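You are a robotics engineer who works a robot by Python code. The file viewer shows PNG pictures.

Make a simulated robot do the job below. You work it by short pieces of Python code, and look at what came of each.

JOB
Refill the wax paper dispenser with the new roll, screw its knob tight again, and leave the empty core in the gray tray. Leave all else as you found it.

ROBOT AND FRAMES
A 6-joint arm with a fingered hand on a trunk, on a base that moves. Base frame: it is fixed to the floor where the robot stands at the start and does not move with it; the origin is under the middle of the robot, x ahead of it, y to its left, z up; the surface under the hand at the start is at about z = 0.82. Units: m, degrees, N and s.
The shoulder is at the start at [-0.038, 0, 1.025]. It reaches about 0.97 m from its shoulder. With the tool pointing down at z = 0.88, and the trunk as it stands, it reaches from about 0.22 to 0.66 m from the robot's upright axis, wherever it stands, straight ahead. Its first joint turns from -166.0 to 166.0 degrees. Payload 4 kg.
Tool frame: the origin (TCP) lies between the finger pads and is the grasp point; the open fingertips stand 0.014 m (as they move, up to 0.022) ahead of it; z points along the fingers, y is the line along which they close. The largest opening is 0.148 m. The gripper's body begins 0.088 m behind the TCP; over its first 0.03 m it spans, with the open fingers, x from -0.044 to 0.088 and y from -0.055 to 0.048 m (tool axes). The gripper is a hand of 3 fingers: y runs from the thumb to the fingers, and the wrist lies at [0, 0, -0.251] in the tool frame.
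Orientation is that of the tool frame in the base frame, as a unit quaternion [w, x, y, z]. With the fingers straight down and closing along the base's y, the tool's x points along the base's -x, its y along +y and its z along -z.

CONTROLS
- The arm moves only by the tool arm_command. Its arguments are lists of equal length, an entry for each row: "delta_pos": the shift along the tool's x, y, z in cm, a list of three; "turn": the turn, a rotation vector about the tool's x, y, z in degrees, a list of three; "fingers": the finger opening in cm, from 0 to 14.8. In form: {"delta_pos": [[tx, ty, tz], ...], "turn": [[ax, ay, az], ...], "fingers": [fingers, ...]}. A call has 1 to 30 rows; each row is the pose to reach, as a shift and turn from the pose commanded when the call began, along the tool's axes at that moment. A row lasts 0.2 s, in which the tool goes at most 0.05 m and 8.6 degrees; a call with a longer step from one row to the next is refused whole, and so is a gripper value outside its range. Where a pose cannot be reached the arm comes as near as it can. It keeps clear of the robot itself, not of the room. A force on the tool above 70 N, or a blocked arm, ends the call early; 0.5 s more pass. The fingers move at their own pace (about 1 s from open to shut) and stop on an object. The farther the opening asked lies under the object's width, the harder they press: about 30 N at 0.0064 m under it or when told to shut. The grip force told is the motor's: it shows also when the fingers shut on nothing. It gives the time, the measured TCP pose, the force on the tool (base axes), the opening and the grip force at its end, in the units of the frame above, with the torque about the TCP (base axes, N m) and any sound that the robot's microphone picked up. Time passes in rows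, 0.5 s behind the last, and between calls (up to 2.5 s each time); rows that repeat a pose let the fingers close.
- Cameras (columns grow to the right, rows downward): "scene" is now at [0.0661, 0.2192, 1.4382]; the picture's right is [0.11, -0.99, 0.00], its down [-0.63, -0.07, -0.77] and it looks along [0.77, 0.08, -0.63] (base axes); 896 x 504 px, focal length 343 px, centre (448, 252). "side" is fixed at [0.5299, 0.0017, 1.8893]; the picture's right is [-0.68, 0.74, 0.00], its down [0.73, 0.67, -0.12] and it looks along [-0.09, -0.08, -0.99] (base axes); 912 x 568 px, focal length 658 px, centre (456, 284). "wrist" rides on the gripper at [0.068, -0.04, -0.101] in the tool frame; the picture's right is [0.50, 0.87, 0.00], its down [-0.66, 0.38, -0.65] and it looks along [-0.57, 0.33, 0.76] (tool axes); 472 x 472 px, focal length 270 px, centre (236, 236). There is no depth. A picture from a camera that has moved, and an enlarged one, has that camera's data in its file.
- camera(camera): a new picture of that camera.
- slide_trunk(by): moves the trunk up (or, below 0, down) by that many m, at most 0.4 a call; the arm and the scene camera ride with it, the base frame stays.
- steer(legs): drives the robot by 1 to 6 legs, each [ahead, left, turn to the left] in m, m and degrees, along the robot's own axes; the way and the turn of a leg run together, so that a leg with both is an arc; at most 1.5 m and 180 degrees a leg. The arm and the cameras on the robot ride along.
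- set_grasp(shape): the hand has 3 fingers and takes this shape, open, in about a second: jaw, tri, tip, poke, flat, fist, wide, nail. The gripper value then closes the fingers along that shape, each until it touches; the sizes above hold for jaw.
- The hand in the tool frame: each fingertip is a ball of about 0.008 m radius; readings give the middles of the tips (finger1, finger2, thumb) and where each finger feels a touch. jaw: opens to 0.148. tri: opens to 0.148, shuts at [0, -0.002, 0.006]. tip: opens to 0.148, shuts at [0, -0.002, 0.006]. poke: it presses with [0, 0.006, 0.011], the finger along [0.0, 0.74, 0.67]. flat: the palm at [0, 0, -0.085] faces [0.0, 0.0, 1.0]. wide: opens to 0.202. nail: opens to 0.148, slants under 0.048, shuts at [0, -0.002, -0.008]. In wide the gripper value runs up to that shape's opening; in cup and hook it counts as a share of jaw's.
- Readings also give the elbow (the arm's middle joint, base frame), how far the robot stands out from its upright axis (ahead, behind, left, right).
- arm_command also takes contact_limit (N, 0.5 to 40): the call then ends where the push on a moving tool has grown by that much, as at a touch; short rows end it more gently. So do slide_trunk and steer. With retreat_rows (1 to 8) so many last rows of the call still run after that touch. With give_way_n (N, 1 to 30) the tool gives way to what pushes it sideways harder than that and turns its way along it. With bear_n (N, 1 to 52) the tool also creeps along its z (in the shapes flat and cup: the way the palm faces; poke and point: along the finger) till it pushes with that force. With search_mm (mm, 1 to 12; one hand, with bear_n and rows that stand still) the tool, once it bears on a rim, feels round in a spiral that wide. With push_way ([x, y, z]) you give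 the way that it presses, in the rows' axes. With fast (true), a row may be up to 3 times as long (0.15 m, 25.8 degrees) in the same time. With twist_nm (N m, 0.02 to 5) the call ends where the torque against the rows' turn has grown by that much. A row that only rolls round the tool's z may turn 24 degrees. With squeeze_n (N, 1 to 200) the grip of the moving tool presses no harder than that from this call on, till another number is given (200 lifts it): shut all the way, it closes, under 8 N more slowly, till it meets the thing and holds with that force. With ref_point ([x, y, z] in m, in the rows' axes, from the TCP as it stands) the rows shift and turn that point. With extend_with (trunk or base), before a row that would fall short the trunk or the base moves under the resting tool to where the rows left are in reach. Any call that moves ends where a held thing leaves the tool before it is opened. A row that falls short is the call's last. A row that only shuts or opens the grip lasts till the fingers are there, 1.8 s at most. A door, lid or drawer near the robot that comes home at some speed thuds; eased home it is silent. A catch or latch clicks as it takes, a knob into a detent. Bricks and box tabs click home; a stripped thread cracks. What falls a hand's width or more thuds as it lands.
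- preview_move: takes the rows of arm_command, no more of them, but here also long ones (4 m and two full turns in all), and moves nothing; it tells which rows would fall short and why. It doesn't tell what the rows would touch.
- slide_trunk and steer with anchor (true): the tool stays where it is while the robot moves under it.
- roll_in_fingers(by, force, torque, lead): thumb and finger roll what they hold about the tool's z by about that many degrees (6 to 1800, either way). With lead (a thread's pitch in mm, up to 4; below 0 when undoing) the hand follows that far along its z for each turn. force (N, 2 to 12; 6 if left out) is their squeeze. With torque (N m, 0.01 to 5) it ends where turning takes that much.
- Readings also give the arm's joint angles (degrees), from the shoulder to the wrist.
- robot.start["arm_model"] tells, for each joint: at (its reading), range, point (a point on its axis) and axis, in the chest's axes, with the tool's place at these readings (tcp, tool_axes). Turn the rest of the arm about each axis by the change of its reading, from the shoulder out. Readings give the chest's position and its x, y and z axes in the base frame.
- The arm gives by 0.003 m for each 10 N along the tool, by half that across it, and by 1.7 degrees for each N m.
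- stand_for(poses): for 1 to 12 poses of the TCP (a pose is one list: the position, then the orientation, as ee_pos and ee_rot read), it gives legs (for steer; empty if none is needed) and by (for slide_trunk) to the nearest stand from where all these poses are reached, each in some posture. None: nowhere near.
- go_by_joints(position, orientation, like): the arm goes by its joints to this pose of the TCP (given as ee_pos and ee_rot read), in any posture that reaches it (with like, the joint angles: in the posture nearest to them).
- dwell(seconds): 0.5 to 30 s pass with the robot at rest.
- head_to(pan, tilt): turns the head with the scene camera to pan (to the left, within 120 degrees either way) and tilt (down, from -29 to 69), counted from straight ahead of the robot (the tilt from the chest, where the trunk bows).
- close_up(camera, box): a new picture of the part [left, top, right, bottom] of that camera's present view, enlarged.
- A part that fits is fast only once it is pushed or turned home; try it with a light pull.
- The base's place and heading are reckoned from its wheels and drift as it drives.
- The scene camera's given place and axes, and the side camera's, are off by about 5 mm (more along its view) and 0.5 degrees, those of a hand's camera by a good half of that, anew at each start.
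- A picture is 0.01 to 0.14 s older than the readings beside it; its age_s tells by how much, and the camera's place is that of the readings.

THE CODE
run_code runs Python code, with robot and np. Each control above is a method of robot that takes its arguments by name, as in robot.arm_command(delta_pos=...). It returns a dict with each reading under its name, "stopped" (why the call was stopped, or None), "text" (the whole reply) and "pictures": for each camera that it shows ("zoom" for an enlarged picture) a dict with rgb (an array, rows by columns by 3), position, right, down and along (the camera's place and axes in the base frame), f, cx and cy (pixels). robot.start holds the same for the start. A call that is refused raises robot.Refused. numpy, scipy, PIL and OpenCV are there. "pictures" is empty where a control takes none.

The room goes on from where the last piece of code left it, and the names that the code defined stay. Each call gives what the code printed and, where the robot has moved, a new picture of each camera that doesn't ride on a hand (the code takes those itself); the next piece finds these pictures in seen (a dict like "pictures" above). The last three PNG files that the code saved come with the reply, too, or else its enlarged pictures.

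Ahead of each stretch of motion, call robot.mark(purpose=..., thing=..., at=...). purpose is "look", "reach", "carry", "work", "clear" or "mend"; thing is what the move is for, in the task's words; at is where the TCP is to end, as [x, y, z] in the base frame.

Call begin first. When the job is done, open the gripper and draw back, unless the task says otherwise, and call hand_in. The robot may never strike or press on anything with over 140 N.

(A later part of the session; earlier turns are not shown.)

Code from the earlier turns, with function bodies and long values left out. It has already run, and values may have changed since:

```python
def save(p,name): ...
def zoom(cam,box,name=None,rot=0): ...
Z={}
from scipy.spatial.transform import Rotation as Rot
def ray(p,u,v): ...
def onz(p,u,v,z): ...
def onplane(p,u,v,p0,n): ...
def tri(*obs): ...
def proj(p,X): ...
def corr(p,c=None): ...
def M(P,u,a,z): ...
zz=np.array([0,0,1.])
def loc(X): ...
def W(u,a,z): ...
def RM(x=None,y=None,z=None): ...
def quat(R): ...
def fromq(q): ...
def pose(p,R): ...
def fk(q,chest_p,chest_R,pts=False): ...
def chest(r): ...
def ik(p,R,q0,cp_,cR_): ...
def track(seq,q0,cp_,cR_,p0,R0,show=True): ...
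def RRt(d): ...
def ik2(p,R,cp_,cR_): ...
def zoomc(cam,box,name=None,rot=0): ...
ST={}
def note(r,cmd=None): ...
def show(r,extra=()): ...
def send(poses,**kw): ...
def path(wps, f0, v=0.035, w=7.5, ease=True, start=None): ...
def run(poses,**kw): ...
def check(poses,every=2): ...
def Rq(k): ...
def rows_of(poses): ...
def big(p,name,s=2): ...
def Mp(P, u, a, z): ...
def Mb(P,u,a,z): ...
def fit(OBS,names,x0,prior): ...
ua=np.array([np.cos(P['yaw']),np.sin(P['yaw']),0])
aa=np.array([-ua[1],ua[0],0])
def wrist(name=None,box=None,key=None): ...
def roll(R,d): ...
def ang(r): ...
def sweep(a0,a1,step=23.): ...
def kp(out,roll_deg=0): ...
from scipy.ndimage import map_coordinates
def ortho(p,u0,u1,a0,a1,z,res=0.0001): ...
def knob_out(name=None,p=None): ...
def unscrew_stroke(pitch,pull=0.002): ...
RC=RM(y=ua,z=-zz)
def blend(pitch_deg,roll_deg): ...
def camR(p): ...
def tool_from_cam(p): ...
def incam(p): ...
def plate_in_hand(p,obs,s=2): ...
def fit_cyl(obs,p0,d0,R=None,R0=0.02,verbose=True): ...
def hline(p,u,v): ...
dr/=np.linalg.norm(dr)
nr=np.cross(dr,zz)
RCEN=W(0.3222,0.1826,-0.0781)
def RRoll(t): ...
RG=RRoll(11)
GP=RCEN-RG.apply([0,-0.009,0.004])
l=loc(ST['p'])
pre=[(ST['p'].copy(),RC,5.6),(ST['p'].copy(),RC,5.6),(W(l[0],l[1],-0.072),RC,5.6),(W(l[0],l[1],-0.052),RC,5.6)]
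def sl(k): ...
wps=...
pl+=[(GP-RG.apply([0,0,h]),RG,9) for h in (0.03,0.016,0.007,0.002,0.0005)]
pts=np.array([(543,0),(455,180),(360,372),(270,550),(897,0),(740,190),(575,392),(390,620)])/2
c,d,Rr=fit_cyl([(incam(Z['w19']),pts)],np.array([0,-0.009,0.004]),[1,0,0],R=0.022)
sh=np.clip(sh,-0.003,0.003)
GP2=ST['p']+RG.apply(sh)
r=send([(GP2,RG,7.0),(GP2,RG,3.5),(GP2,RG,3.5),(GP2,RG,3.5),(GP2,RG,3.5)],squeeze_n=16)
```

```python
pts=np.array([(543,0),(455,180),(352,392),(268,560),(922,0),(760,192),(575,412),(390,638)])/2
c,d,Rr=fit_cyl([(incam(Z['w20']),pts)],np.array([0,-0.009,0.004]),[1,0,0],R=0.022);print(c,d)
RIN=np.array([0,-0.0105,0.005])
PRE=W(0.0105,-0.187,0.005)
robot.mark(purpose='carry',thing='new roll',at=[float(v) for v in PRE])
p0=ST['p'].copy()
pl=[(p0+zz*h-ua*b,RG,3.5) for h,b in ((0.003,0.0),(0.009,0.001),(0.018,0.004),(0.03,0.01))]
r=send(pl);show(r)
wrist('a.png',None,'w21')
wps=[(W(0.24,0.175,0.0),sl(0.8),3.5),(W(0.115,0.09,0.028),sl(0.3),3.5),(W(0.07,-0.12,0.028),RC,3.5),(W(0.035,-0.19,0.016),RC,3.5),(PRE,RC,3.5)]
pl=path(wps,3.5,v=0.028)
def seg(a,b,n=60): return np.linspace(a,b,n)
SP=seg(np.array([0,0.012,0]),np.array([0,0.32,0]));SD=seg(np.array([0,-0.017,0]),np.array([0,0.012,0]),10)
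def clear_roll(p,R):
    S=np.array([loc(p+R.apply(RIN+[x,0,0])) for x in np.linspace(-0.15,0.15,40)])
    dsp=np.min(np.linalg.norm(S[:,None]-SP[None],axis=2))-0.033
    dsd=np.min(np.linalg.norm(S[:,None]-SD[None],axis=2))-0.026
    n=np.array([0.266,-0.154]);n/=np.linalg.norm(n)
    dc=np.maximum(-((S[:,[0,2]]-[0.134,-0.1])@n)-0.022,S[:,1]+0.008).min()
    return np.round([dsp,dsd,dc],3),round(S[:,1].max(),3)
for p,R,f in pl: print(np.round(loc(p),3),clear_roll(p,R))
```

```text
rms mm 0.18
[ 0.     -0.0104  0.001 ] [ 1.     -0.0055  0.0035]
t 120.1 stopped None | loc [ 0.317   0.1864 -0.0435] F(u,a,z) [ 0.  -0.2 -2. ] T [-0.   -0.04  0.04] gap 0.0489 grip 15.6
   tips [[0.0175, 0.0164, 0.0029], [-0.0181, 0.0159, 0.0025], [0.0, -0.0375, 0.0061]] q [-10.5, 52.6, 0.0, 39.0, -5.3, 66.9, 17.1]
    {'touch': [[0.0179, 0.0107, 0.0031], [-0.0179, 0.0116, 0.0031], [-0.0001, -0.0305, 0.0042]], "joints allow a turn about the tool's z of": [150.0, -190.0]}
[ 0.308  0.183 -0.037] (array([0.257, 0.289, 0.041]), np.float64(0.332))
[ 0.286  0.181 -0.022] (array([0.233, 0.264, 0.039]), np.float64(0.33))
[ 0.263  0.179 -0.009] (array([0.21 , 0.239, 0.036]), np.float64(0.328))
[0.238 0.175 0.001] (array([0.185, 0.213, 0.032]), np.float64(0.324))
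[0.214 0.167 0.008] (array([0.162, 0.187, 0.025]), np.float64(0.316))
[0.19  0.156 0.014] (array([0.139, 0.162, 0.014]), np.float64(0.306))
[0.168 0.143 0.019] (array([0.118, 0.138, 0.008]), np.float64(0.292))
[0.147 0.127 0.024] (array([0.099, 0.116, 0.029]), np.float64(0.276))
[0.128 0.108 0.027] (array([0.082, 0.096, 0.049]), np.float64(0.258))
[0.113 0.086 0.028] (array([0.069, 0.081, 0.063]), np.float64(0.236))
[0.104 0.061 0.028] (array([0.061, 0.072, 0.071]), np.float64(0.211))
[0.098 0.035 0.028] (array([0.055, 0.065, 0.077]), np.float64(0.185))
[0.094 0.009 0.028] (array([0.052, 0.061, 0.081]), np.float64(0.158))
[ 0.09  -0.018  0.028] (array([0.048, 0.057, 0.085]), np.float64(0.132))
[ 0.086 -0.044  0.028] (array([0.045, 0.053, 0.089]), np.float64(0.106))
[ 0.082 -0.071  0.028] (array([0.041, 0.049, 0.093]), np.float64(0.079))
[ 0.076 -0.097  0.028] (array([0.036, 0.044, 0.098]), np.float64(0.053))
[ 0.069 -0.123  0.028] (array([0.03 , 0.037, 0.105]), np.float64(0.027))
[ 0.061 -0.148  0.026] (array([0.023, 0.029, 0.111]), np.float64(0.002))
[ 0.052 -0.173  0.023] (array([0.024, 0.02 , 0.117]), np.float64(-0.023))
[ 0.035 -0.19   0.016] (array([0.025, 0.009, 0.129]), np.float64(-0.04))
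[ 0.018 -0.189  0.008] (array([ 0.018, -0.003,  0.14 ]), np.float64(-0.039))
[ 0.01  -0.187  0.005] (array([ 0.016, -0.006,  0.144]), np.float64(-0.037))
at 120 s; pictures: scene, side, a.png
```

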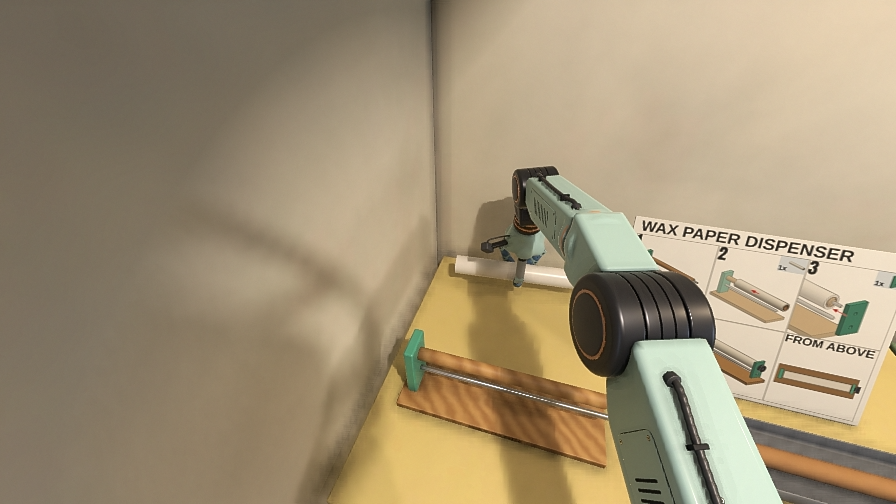

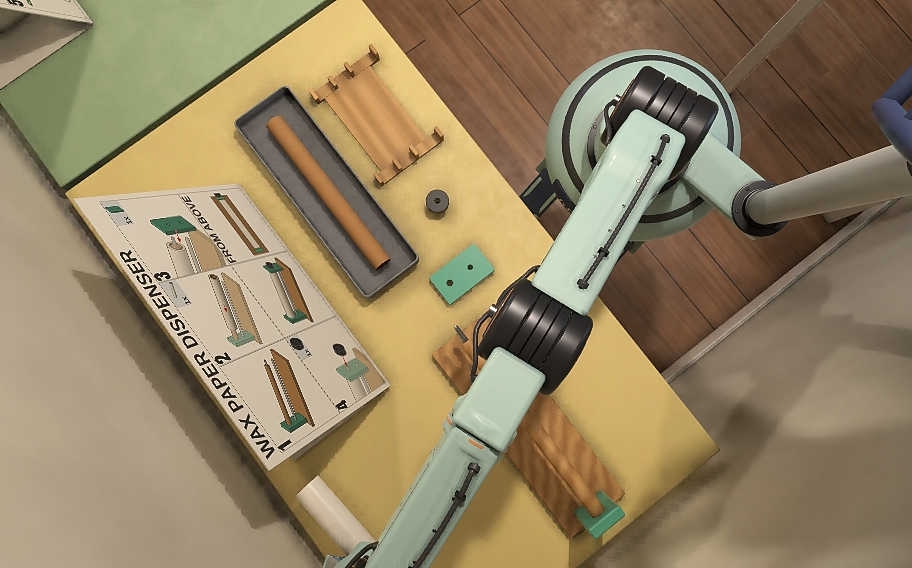

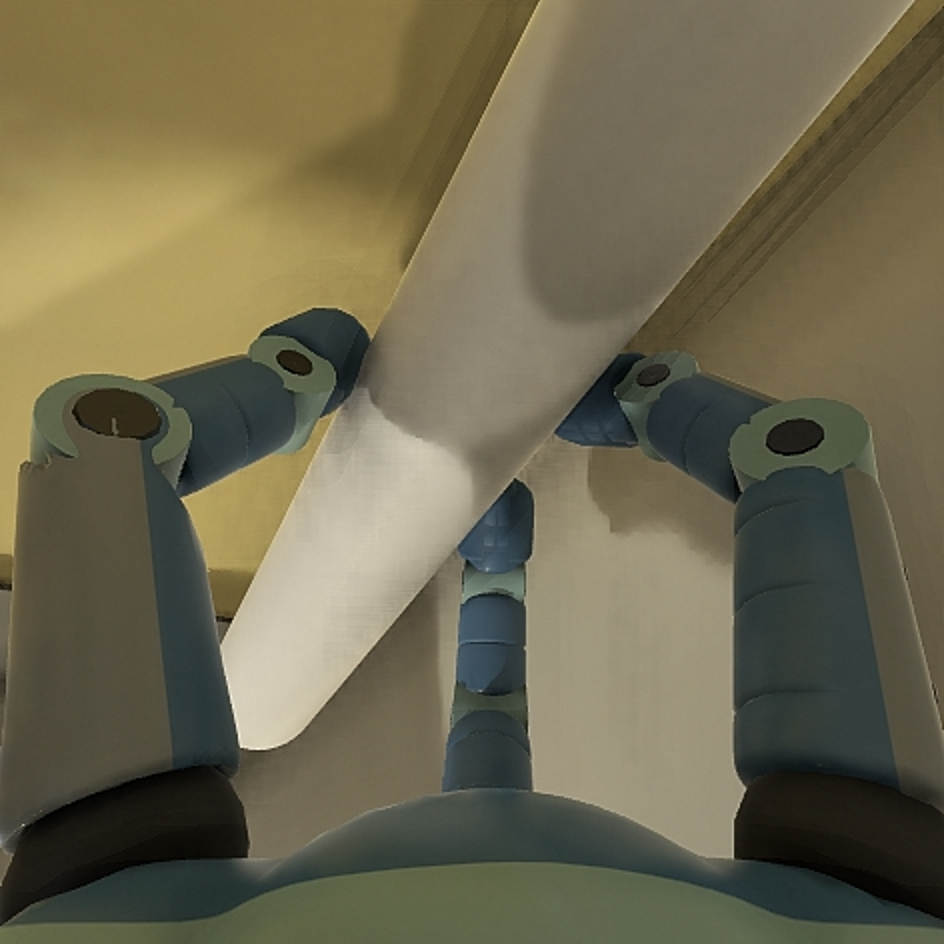

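```python
PRE=W(0.0105,-0.182,0.003)
wps=[(W(0.24,0.185,0.0),sl(0.8),3.5),(W(0.135,0.16,0.03),sl(0.4),3.5),(W(0.088,0.04,0.035),sl(0.1),3.5),(W(0.065,-0.12,0.03),RC,3.5),(W(0.035,-0.186,0.016),RC,3.5),(PRE,RC,3.5)]
pl=path(wps,3.5,v=0.028)
cl=np.array([clear_roll(p,R)[0] for p,R,f in pl]);print(len(pl),cl[:-3].min(0))
if cl[:-3,2].min()>0.025 and cl[:-3,0].min()>0.015:
    r=run(pl);show(r)
    Z['s22']=zoomc('side',[390,265,530,365],'b.png')
    Z['c22']=zoomc('scene',[560,355,700,465],'c.png')
    Z['s22b']=zoomc('side',[280,120,500,360],'a.png')
    wrist(None,None,'w22')
```

```text
24 [0.021 0.018 0.03 ]
t 125.6 stopped None | loc [ 0.01   -0.1804  0.003 ] F(u,a,z) [-0.7 -0.1 -2.5] T [-0.01 -0.02  0.  ] gap 0.0486 grip 16.2
   tips [[0.0163, 0.0156, 0.0021], [-0.0163, 0.0159, 0.003], [0.0, -0.0375, 0.0061]] q [29.4, 4.9, 0.0, 117.8, 7.4, 48.0, -23.8]
    {'touch': [[0.0158, 0.0109, 0.0022], [-0.0162, 0.0119, 0.0021], [-0.0005, -0.0317, 0.0047]], "joints allow a turn about the tool's z of": [190.0, -150.0]}
at 126 s; pictures: scene, side, b.png, c.png, a.png
```

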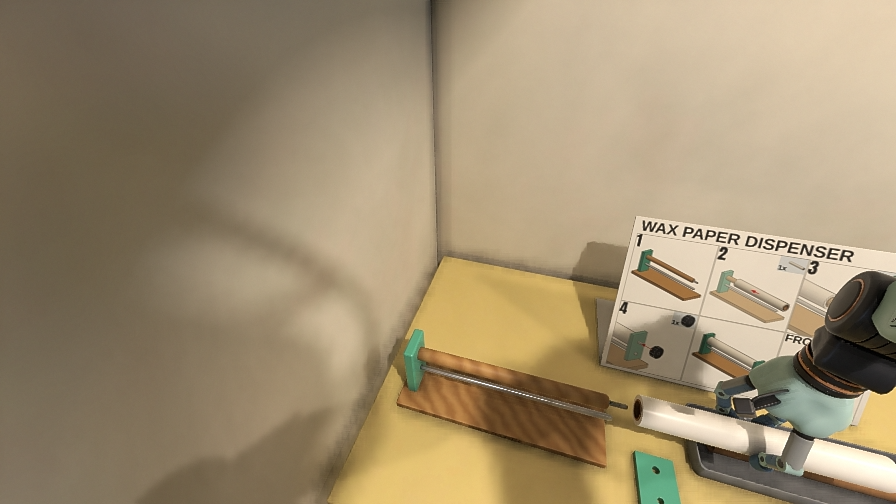

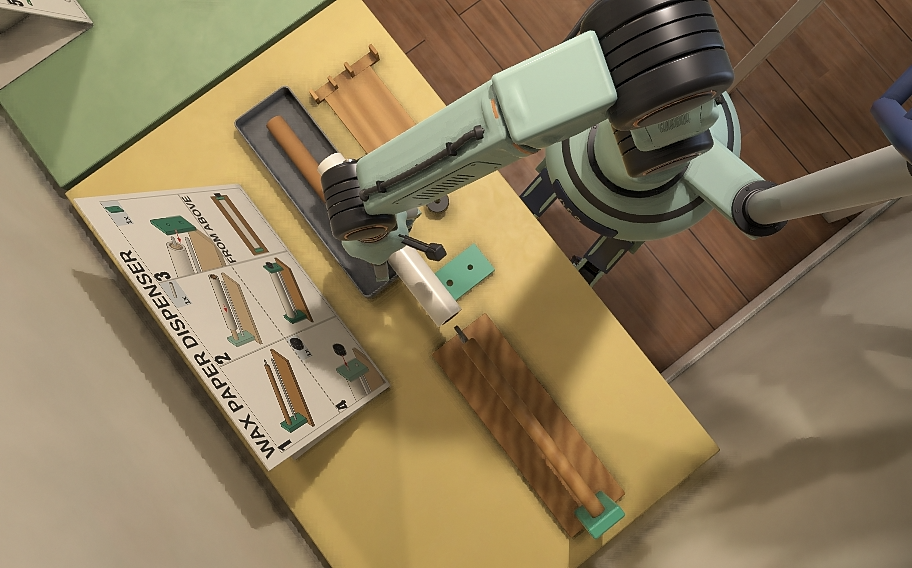

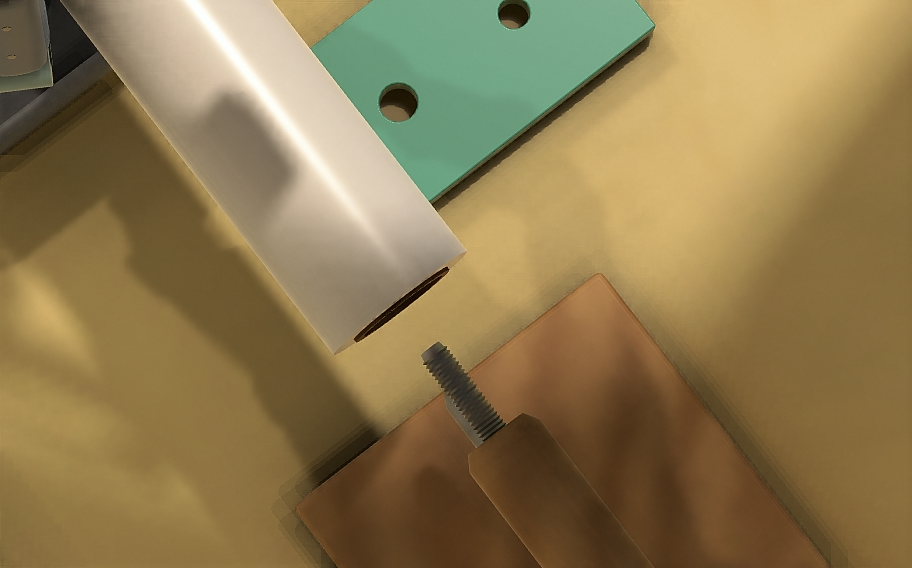

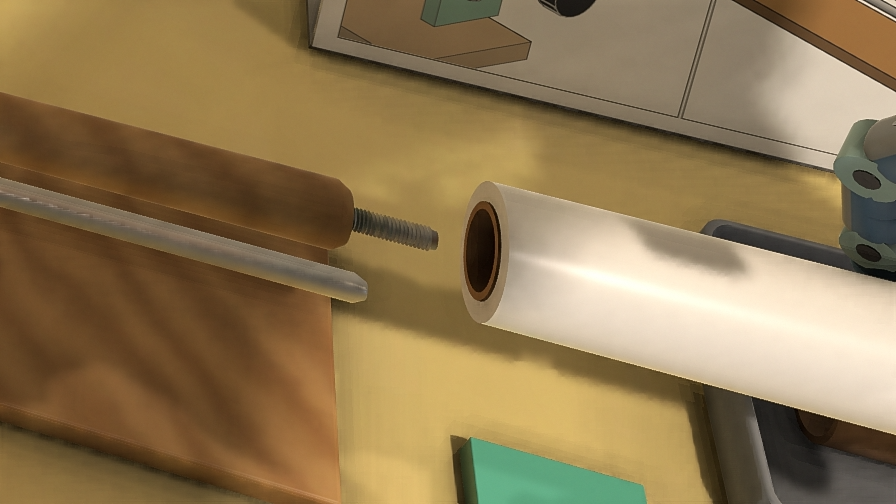

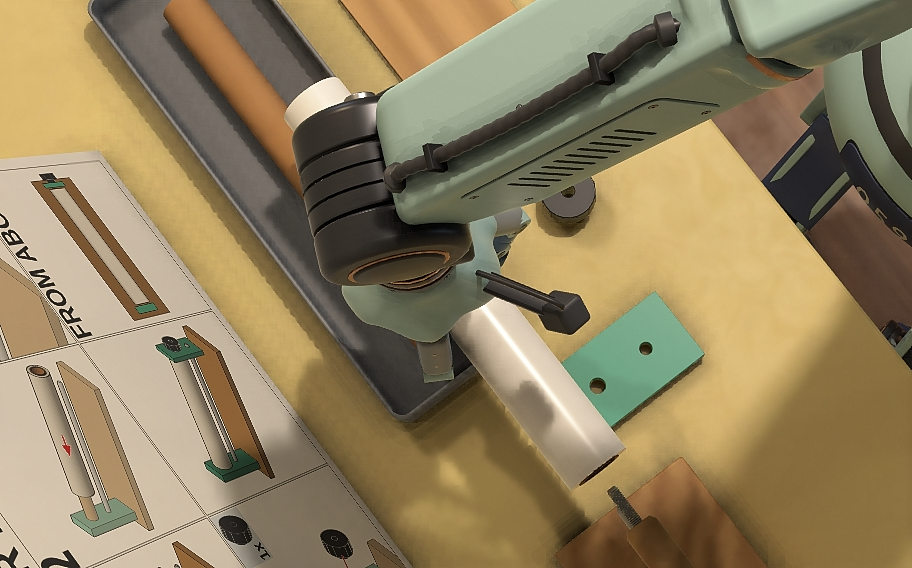

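```python
import cv2
def sil_points(p,c,d,R,ts,win=10,minq=8):
    pc=corr(p);img=cv2.GaussianBlur(p['rgb'].astype(np.float32),(0,0),0.7);out=[];H,Wd=img.shape[:2]
    o=np.array(pc['position'])
    for t in ts:
        X=c+d*t;v=X-o;v=v-d*(v@d);L=np.linalg.norm(v);v/=L;n=np.cross(d,v);sa=R/L
        for sg in (1,-1):
            E=X+R*(sg*n*np.sqrt(1-sa*sa)-v*sa);uv=proj(pc,E);tg=proj(pc,E+d*0.002)-uv;tg/=np.linalg.norm(tg);nn=np.array([-tg[1],tg[0]])
            if not(win+8<uv[0]<Wd-win-8 and win+8<uv[1]<H-win-8): continue
            s=np.arange(-win,win+.01,0.25);prof=0
            for k in range(-5,6):
                q=uv[None]+nn[None]*s[:,None]+tg[None]*k
                prof=prof+np.stack([map_coordinates(img[...,ch],[q[:,1]-0.5,q[:,0]-0.5],order=1) for ch in range(3)],-1)/11
            g=np.linalg.norm(prof[8:]-prof[:-8],axis=1);i=np.argmax(g)
            if g[i]>minq and 0<i<len(g)-1: out.append(uv+nn*s[i+4])
    return out
def auto_cyl(pics,c,d,R,ts,wins=(12,4),fixR=False,draw=None):
    for win in wins:
        obs=[(corr(p),sil_points(p,c,d,R,ts[i] if isinstance(ts,list) else ts,win)) for i,p in enumerate(pics)]
        for it in range(3):
            c2,d2,R2=fit_cyl(obs,c,d,R=R if fixR else None,R0=R,verbose=False)
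            def e(p,uv):
                o,v=ray(p,*uv);n=np.cross(v,d2);n/=np.linalg.norm(n);return abs((c2-o)@n)-R2
            es=np.concatenate([[e(p,uv) for uv in pts] for p,pts in obs]);th=max(2*es.std(),0.00025)
            obs=[(p,[uv for uv in pts if abs(e(p,uv))<th]) for p,pts in obs]
        c,d,R=c2,d2,R2
    print('n',[len(p) for _,p in obs],'sd mm',round(es.std()*1000,2),'c',loc(c),'slope u,z (deg)',np.round(np.degrees([d@ua,d[2]]),2),'R',round(R,4))
    return c,d,R
Z['s22c']=zoomc('side',[440,320,640,540]);Z['c22c']=zoomc('scene',[400,330,640,430]);Z['c22d']=zoomc('scene',[620,370,896,504])
cs_,ds_,Rs_=auto_cyl([Z['s22c'],Z['c22c']],W(0,0.02,0),aa,0.011,np.arange(0.005,0.285,0.008),wins=(6,3))
cs2,ds2,Rs2=auto_cyl([Z['s22'],Z['c22'],Z['s22c'],Z['c22c']],cs_,ds_,Rs_,np.arange(0.002,0.285,0.005),wins=(3,))
cr_,dr_,Rr_=auto_cyl([Z['s22'],Z['c22'],Z['c22d'],Z['s22b']],W(0,-0.033,0.002),aa,0.022,[-np.arange(0.005,0.09,0.004),-np.arange(0.005,0.11,0.004),-np.r_[np.arange(0.005,0.1,0.006),np.arange(0.19,0.29,0.006)],-np.r_[np.arange(0.005,0.09,0.006),0.288,0.292]],wins=(14,4))
print('stud tip',loc(tri((corr(Z['s22']),430,347),(corr(Z['c22']),435,240))[0]))
print('bore',loc(tri((corr(Z['s22']),402,304.5),(corr(Z['c22']),482.5,251))[0]))
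```

```text
n [46, 69] sd mm 0.11 c [ 0.0008  0.02   -0.0014] slope u,z (deg) [-0.11  0.08] R 0.0115
n [12, 41, 72, 112] sd mm 0.1 c [ 0.0006  0.02   -0.0011] slope u,z (deg) [-0.08  0.  ] R 0.0115
n [37, 54, 58, 30] sd mm 0.06 c [-0.0007 -0.033   0.0029] slope u,z (deg) [-0.21 -0.14] R 0.0221
stud tip [ 0.0002 -0.0163  0.0003]
bore [-0.0008 -0.0297  0.003 ]
at 126 s; pictures: 155_zoom.png, 156_zoom.png, 157_zoom.png
```

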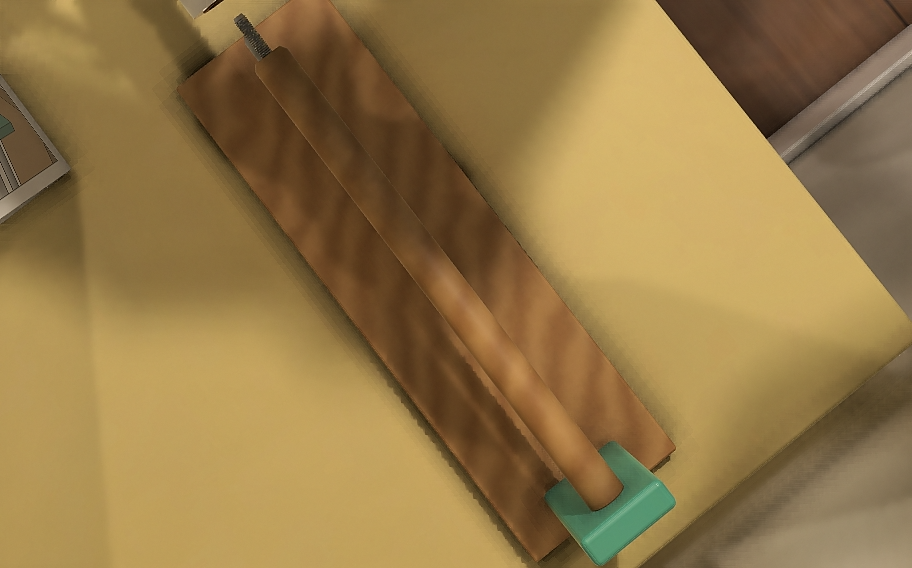

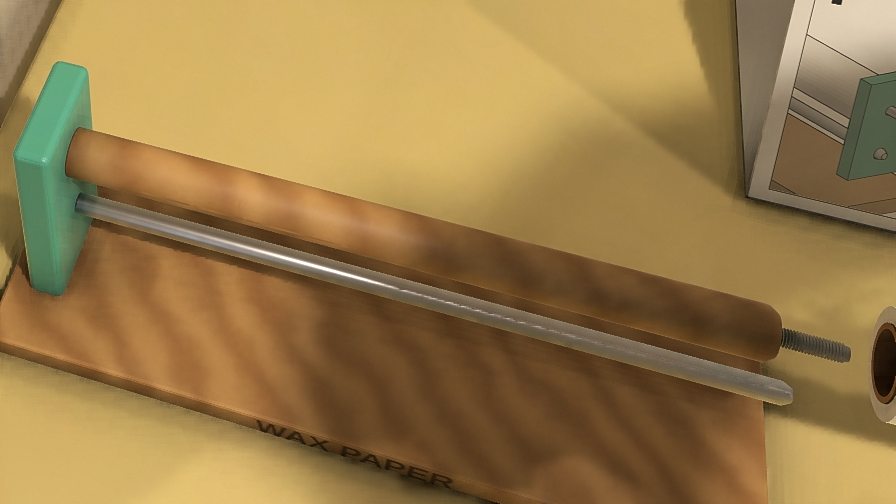

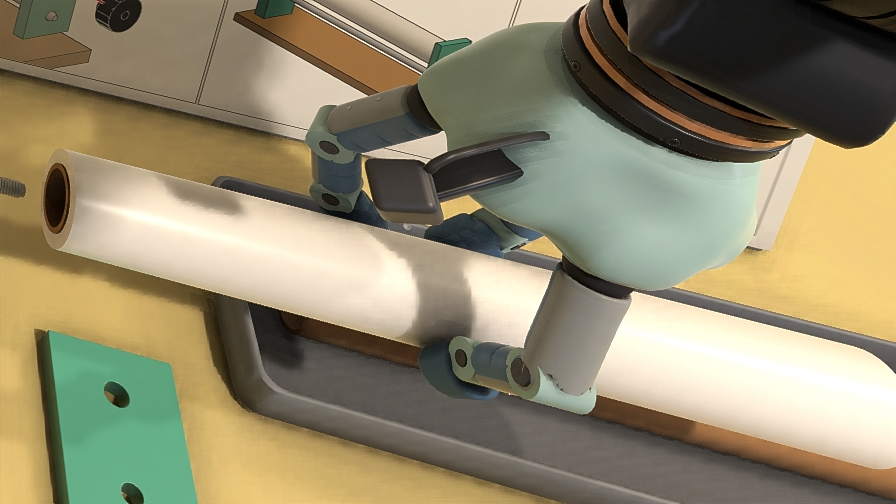

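```python
UI,ZI=0.0115,-0.0006
robot.mark(purpose='work',thing='new roll: slide onto the spindle',at=[float(v) for v in W(UI,0.163,ZI)])
pl=[(W(0.011,-0.176,0.001),RC,3.5),(W(UI,-0.168,ZI),RC,3.5)]+[(W(UI,a,ZI),RC,3.5) for a in np.arange(-0.163,-0.1149,0.005)]
r=send(pl,contact_limit=4);show(r)
Z['s23']=zoomc('side',[390,265,530,365],'b.png')
Z['c23']=zoomc('scene',[540,355,700,465],'c.png')
```

```text
t 129.1 stopped None | loc [ 0.0106 -0.1173 -0.003 ] F(u,a,z) [ 0.1  1.  -1.8] T [ 0.03 -0.01  0.01] gap 0.0486 grip 16.1
   tips [[0.0163, 0.0156, 0.0021], [-0.0163, 0.0159, 0.003], [-0.0003, -0.036, 0.0065]] q [20.1, 2.9, 0.0, 120.5, 5.4, 46.3, -13.2]
    {'touch': [[0.0164, 0.0105, 0.0024], [-0.0163, 0.011, 0.0021], [-0.0002, -0.0321, 0.0026]], "joints allow a turn about the tool's z of": [180.0, -160.0]}
at 129 s; pictures: scene, side, b.png, c.png
```

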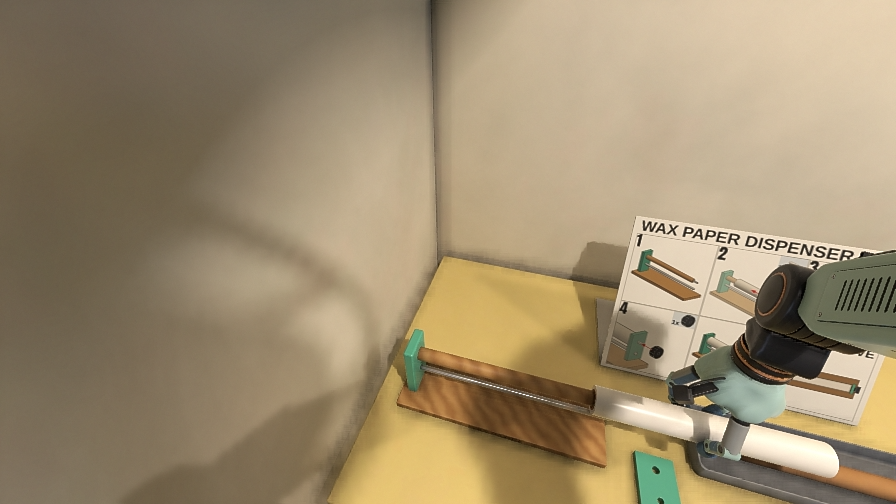

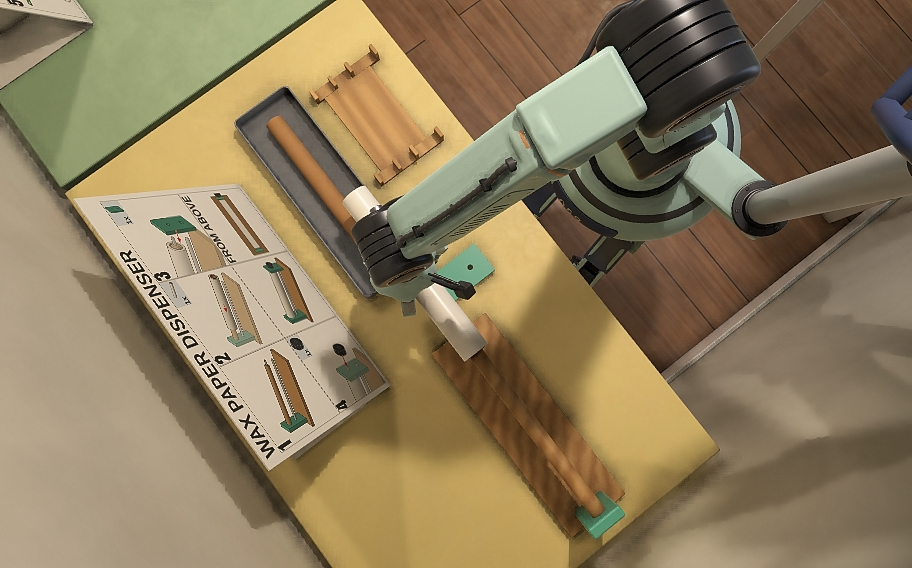

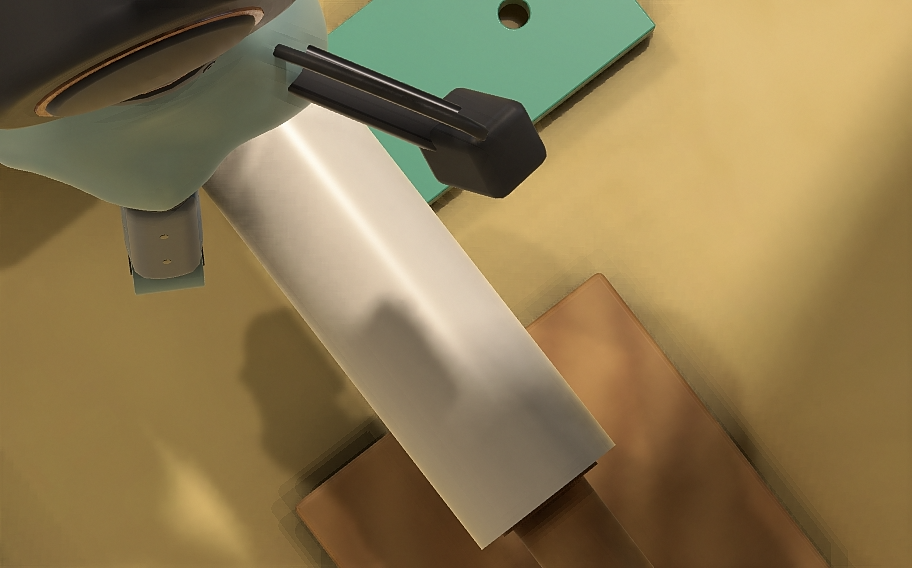

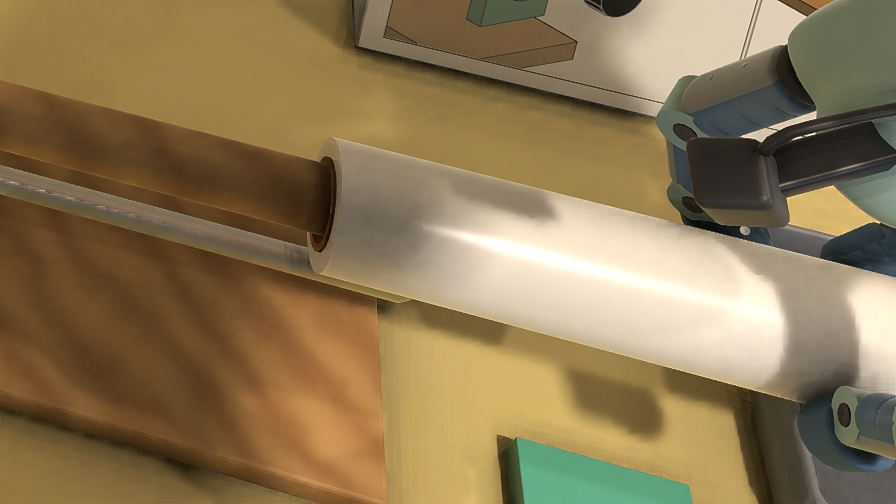

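```python
cr_,dr_,Rr_=auto_cyl([Z['s23'],Z['c23']],W(0.0005,0.03,-0.001),aa,0.022,-np.arange(0.005,0.085,0.004),wins=(10,4))
e=loc(cr_)-loc(cs2);print(e)
UI2=UI-np.clip(e[0],-0.0015,0.0015);ZI2=ZI-np.clip(e[2],-0.0015,0.0015)
pl=[(W(UI2,-0.109,ZI2),RC,3.5)]
pl+=path([(W(UI2,0.15,ZI2),RC,3.5)],3.5,v=0.018,start=pl[-1][:2])
r=run(pl);show(r)
if not r['stopped']:
    pl=[(W(UI2,a,ZI2),RC,3.5) for a in (0.154,0.158,0.161,0.163,0.165,0.1665,0.168,0.1695,0.171)]
    r=send(pl,contact_limit=2.5);show(r)
Z['s24']=zoomc('side',[400,290,530,380],'a.png')
Z['c24']=zoomc('scene',[390,320,650,470],'b.png')
Z['s24b']=zoomc('side',[530,465,670,555],'c.png')
```

```text
n [37, 40] sd mm 0.06 c [-0.0007  0.03   -0.0012] slope u,z (deg) [-0.31 -0.1 ] R 0.0221
[-0.0013  0.01   -0.0001]
t 132.8 stopped None | loc [ 0.0103  0.1503 -0.0025] F(u,a,z) [-0.2 -0.9 -1.3] T [ 0.02 -0.03  0.01] gap 0.048 grip 16.0
   tips [[0.0151, 0.0162, 0.0011], [-0.0152, 0.0162, 0.0015], [-0.0003, -0.036, 0.0065]] q [-19.4, 9.3, 0.0, 111.1, -4.7, 49.4, 32.3]
    {'touch': [[0.0148, 0.0107, 0.0025], [-0.0155, 0.0105, 0.0026], [0.0001, -0.0328, 0.004]], "joints allow a turn about the tool's z of": [140.0, -200.0]}
t 135.4 stopped stopped in row 9: the force on the tool changed by as much as was asked; the commanded pose now lies on the row's line, as far along as the tool got | loc [ 0.0102  0.1673 -0.0005] F(u,a,z) [-0.2 -1.1 -1.9] T [-0.   -0.04  0.02] gap 0.0474 grip 15.8
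   tips [[0.0143, 0.016, 0.0016], [-0.0152, 0.0162, 0.0015], [-0.0003, -0.036, 0.0065]] q [-21.5, 10.6, 0.0, 109.0, -5.1, 50.3, 34.5]
    {'touch': [[0.0139, 0.0103, 0.0005], [-0.015, 0.0111, 0.0013], [0.0002, -0.032, 0.0037]], "joints allow a turn about the tool's z of": [130.0, -200.0], 'stopped in row 9': "the force on the tool changed by as much as was asked; the commanded pose now lies on the row's line, as far along as the tool got"}
at 135 s; pictures: scene, side, a.png, b.png, c.png
```

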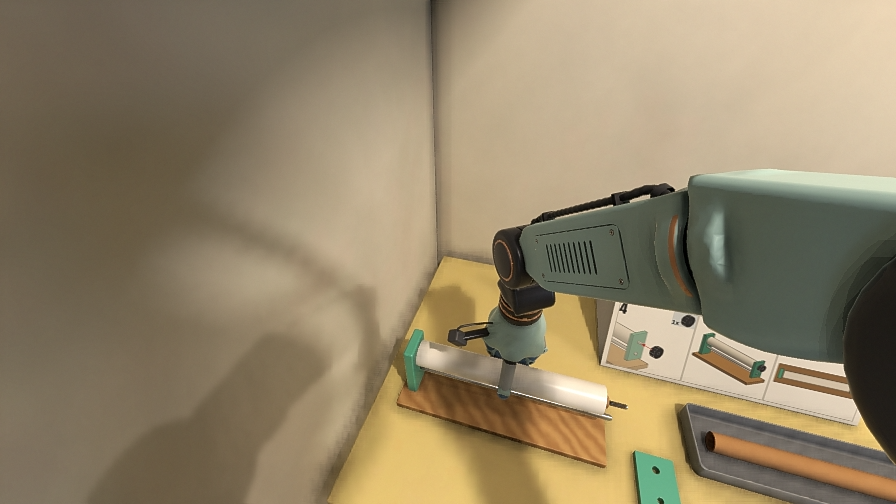

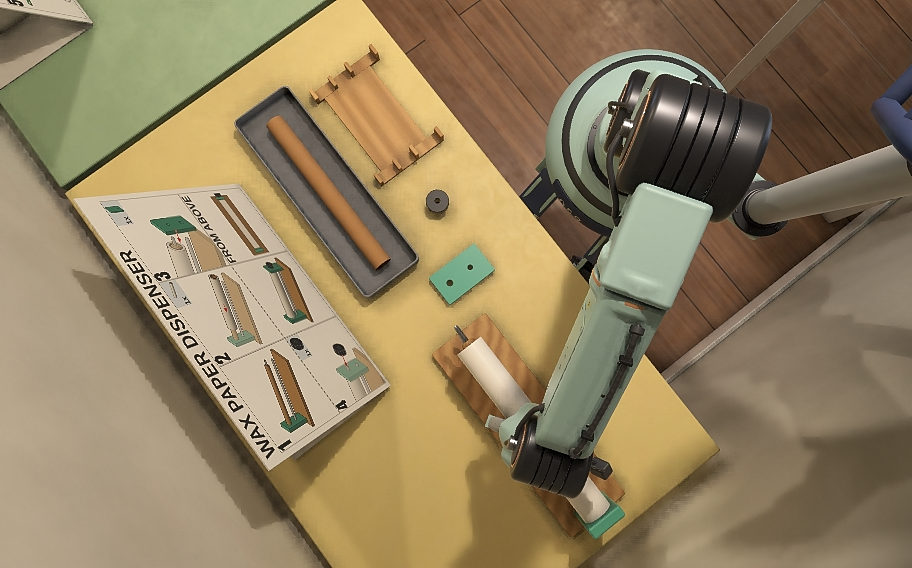

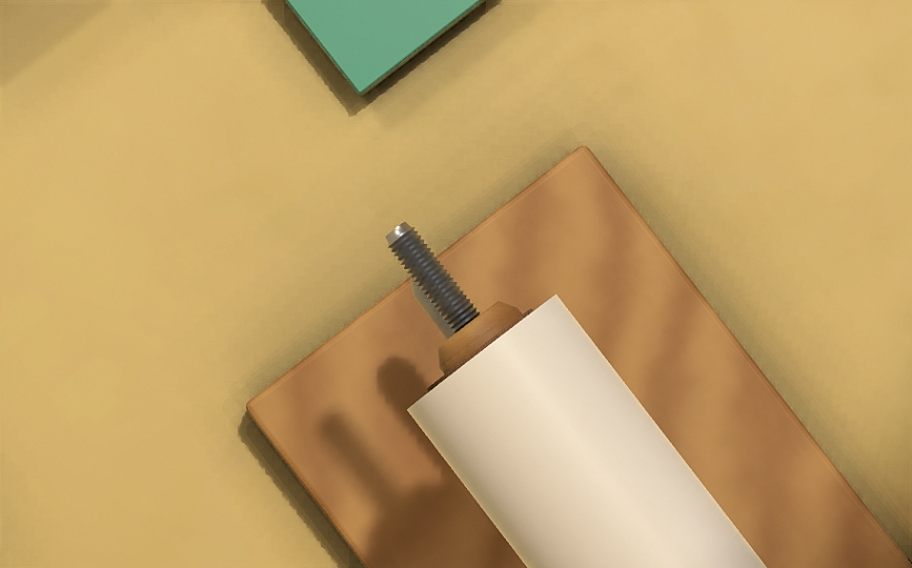

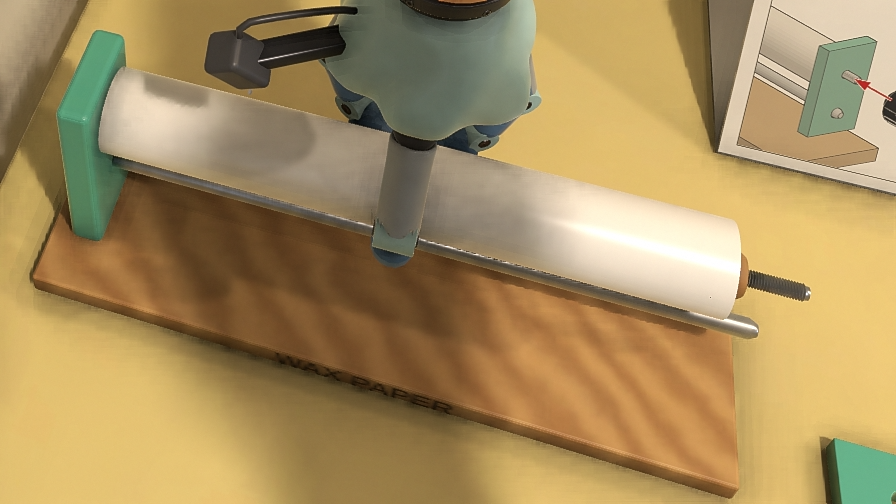

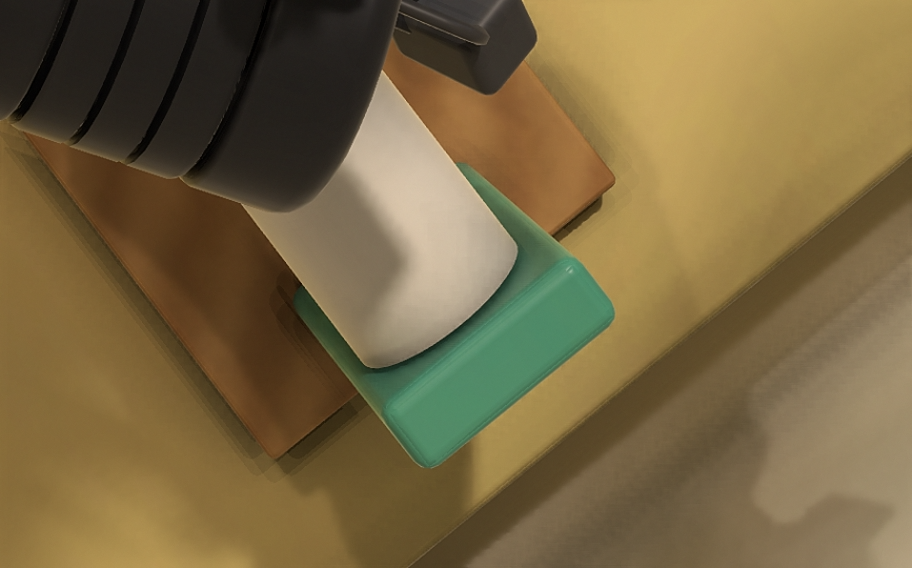

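```python
ST['R']=RC;l=loc(ST['p'])
robot.mark(purpose='clear',thing='new roll',at=[float(v) for v in W(l[0],l[1],0.045)])
pre=[(ST['p'].copy(),RC,8.2),(ST['p'].copy(),RC,8.2),(W(l[0],l[1],0.008),RC,8.2),(W(l[0],l[1]-0.003,0.028),RC,8.2),(W(l[0]-0.004,l[1]-0.012,0.048),RC,8.2)]
r=send(pre);show(r)
PP=np.array([-0.0820,-0.0818]);RP=Rot.from_rotvec(zz*np.radians(0.5))*RC
robot.mark(purpose='reach',thing='end plate',at=[float(v) for v in W(*PP,-0.087)])
wps=[(W(-0.045,0.07,0.058),RC,8.2),(W(-0.08,-0.05,0.01),RP,8.0),(W(*PP,-0.045),RP,7.8),(W(*PP,-0.074),RP,7.8)]
pl=path(wps,8.2,v=0.033);check(pl,3)
r=run(pl);show(r)
wrist('a.png',[86,86,386,386],'w25')
Z['s25']=zoomc('side',[390,225,530,335],'b.png')
```

```text
t 137.7 stopped None | loc [0.005  0.156  0.0446] F(u,a,z) [0.7 0.1 0.6] T [ 0.03  0.02 -0.02] gap 0.0821 grip 0.1
   tips [[0.042, 0.0251, 0.0059], [-0.042, 0.0239, 0.0057], [0.0006, -0.0487, 0.0061]] q [-20.9, 5.6, 0.0, 107.6, -4.5, 56.5, 33.2]
    {"joints allow a turn about the tool's z of": [140.0, -200.0]}
0 [-0.004  0.142  0.052] wrist [-0.004  0.142  0.303] [-20.   3. 110.  -4.  57.  32.] 0.0 8.2
3 [-0.049  0.06   0.058] wrist [-0.049  0.06   0.309] [-11.  -8. 123.  -2.  55.  23.] 0.0 8.2
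6 [-0.076 -0.025  0.028] wrist [-0.076 -0.025  0.279] [  4. -12. 133.   1.  49.   6.] 0.0 8.1
9 [-0.082 -0.082 -0.043] wrist [-0.082 -0.082  0.208] [ 15.  -4. 139.   5.  35.  -9.] 0.0 7.8
11 [-0.082 -0.082 -0.074] wrist [-0.082 -0.082  0.177] [ 15.   0. 141.   6.  28. -10.] 0.0 7.8
t 140.5 stopped None | loc [-0.081  -0.0775 -0.0787] F(u,a,z) [0.3 0.4 0. ] T [0.   0.03 0.  ] gap 0.0787 grip 0.1
   tips [[0.041, 0.0242, 0.0063], [-0.0415, 0.0251, 0.0056], [0.0004, -0.0469, 0.0067]] q [14.0, 1.1, 0.0, 141.2, 6.1, 27.0, -9.5]
    {"joints allow a turn about the tool's z of": [180.0, -160.0]}
at 141 s; pictures: scene, side, a.png, b.png
```

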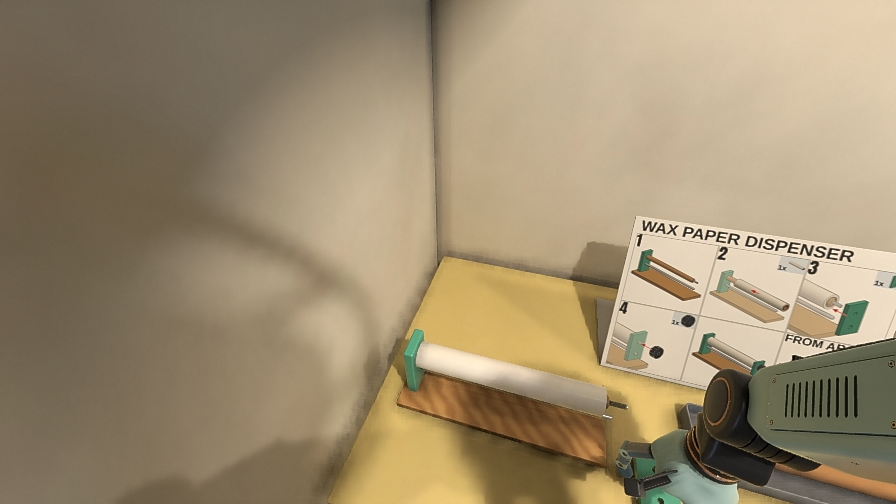

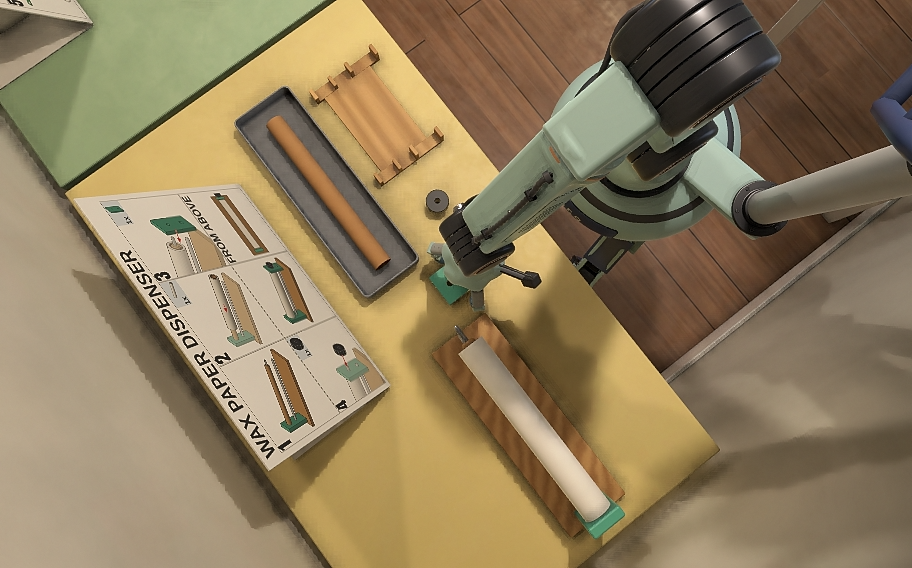

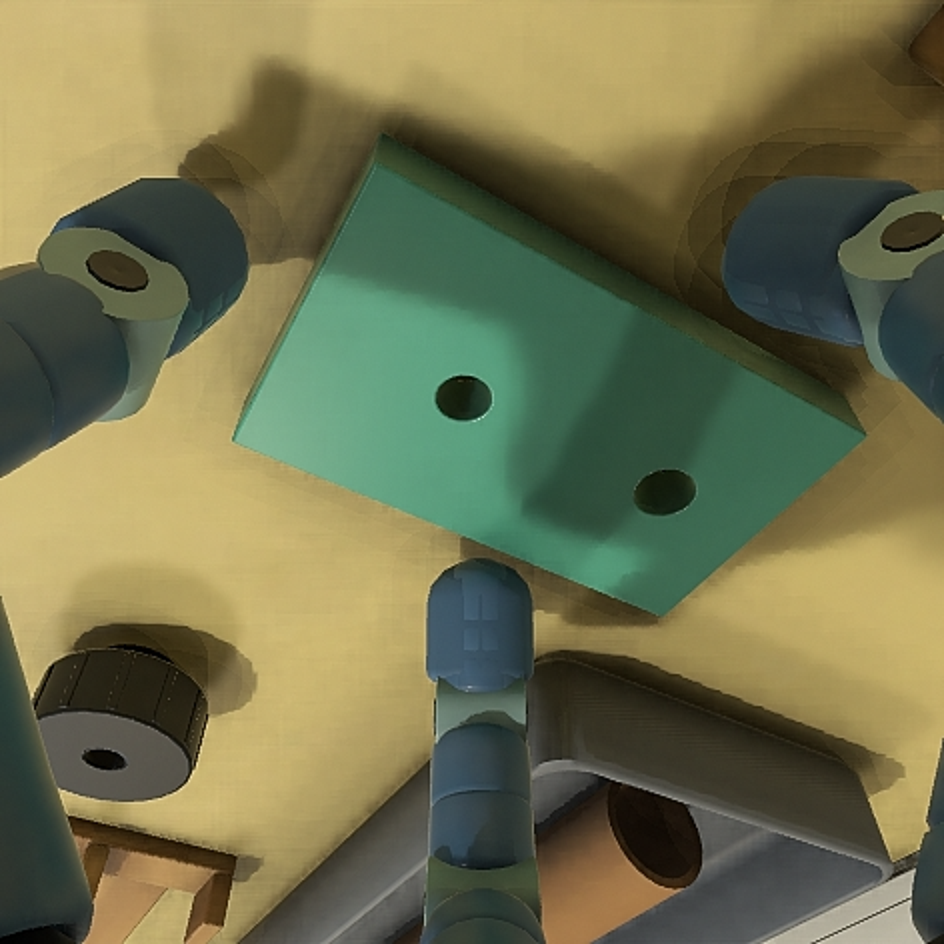

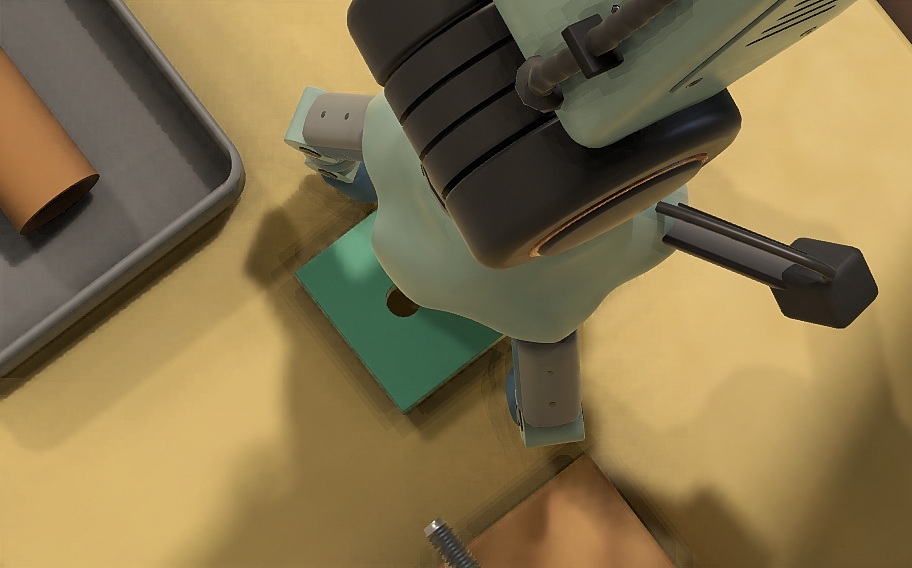

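```python
x25=plate_in_hand(Z['w25'],dict(TNo=(232,440),TFo=(377,164),TFi=(383,133),BNo=(662,618),BFo=(868,436),H1=(464,398),H2=(665,492)))
x14=plate_in_hand(Z['w14'],dict(TNo=(257,479),TFo=(415,190),TFi=(419,155),BNo=(707,653),H1=(504,433),H2=(714,528)))
t,Rw=tool_from_cam(Z['w25']);print(loc(t),loc(ST['r']['ee_pos']),loc(ST['p']),np.degrees((RP.inv()*fromq(ST['r']['ee_rot'])).as_rotvec()))
```

```text
plate in hand [-0.0063 -0.0024  0.0115] [0.3207 0.4282 0.5336] res [ 0.7  1.2  0.4 -0.3  0.5 -0.3  0.5 -0.4  0.9  0.4 -1.2 -0.3 -1.8 -0.3]
plate in hand [-0.0021  0.0023  0.0003] [ 0.3985  1.7682 -0.2144] res [ 0.3  0.4  0.2  0.4  0.6 -0.9  0.8 -0.1 -1.3  0.3 -0.7 -0.1]
[-0.0787 -0.0774 -0.0771] [-0.081  -0.0775 -0.0787] [-0.082  -0.0818 -0.074 ] [-0.3964  0.1158 -0.3827]
at 141 s; pictures: none, as the robot has not moved
```

```python
ST['p']=W(-0.080,-0.0775,-0.078)
pl=[(W(-0.0815,-0.0805,-0.080),RP,7.8)]+[(W(-0.082,-0.0817,z),RP,7.8) for z in (-0.083,-0.085,-0.0865,-0.088,-0.089)]
r=send(pl,contact_limit=1.5);show(r)
ST['R']=RP
p0=ST['p'].copy()
r=send([(p0,RP,6.8),(p0,RP,5.3),(p0,RP,5.3),(p0,RP,5.3)],squeeze_n=14);show(r)
wrist('a.png',[86,86,386,386],'w26')
```

```text
t 142.3 stopped stopped in row 6: the force on the tool changed by as much as was asked; the commanded pose now lies on the row's line, as far along as the tool got | loc [-0.0824 -0.0848 -0.0845] F(u,a,z) [0.6 0.  0.6] T [-0.03  0.   -0.01] gap 0.0783 grip 0.0
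   tips [[0.041, 0.0242, 0.0063], [-0.0408, 0.0233, 0.0061], [0.0004, -0.0469, 0.0067]] q [15.3, 2.3, 0.0, 141.8, 7.0, 25.3, -11.7]
    {"joints allow a turn about the tool's z of": [180.0, -160.0], 'stopped in row 6': "the force on the tool changed by as much as was asked; the commanded pose now lies on the row's line, as far along as the tool got"}
t 144.0 stopped None | loc [-0.0812 -0.0834 -0.0852] F(u,a,z) [ 0.7 -0.1 -0.8] T [ 0.   -0.01  0.04] gap 0.0578 grip 14.4
   tips [[0.0314, 0.0152, 0.0045], [-0.0324, 0.0162, 0.0054], [0.0008, -0.0305, 0.0039]] q [15.2, 2.3, 0.0, 141.8, 7.0, 25.3, -11.5]
    {'mean force': [-0.1, 0.03, 0.27], 'touch': [[0.0294, 0.0168, 0.0059], [-0.0276, 0.0158, 0.005], [0.0002, -0.025, 0.0039]], "joints allow a turn about the tool's z of": [180.0, -160.0]}
at 144 s; pictures: scene, side, a.png
```

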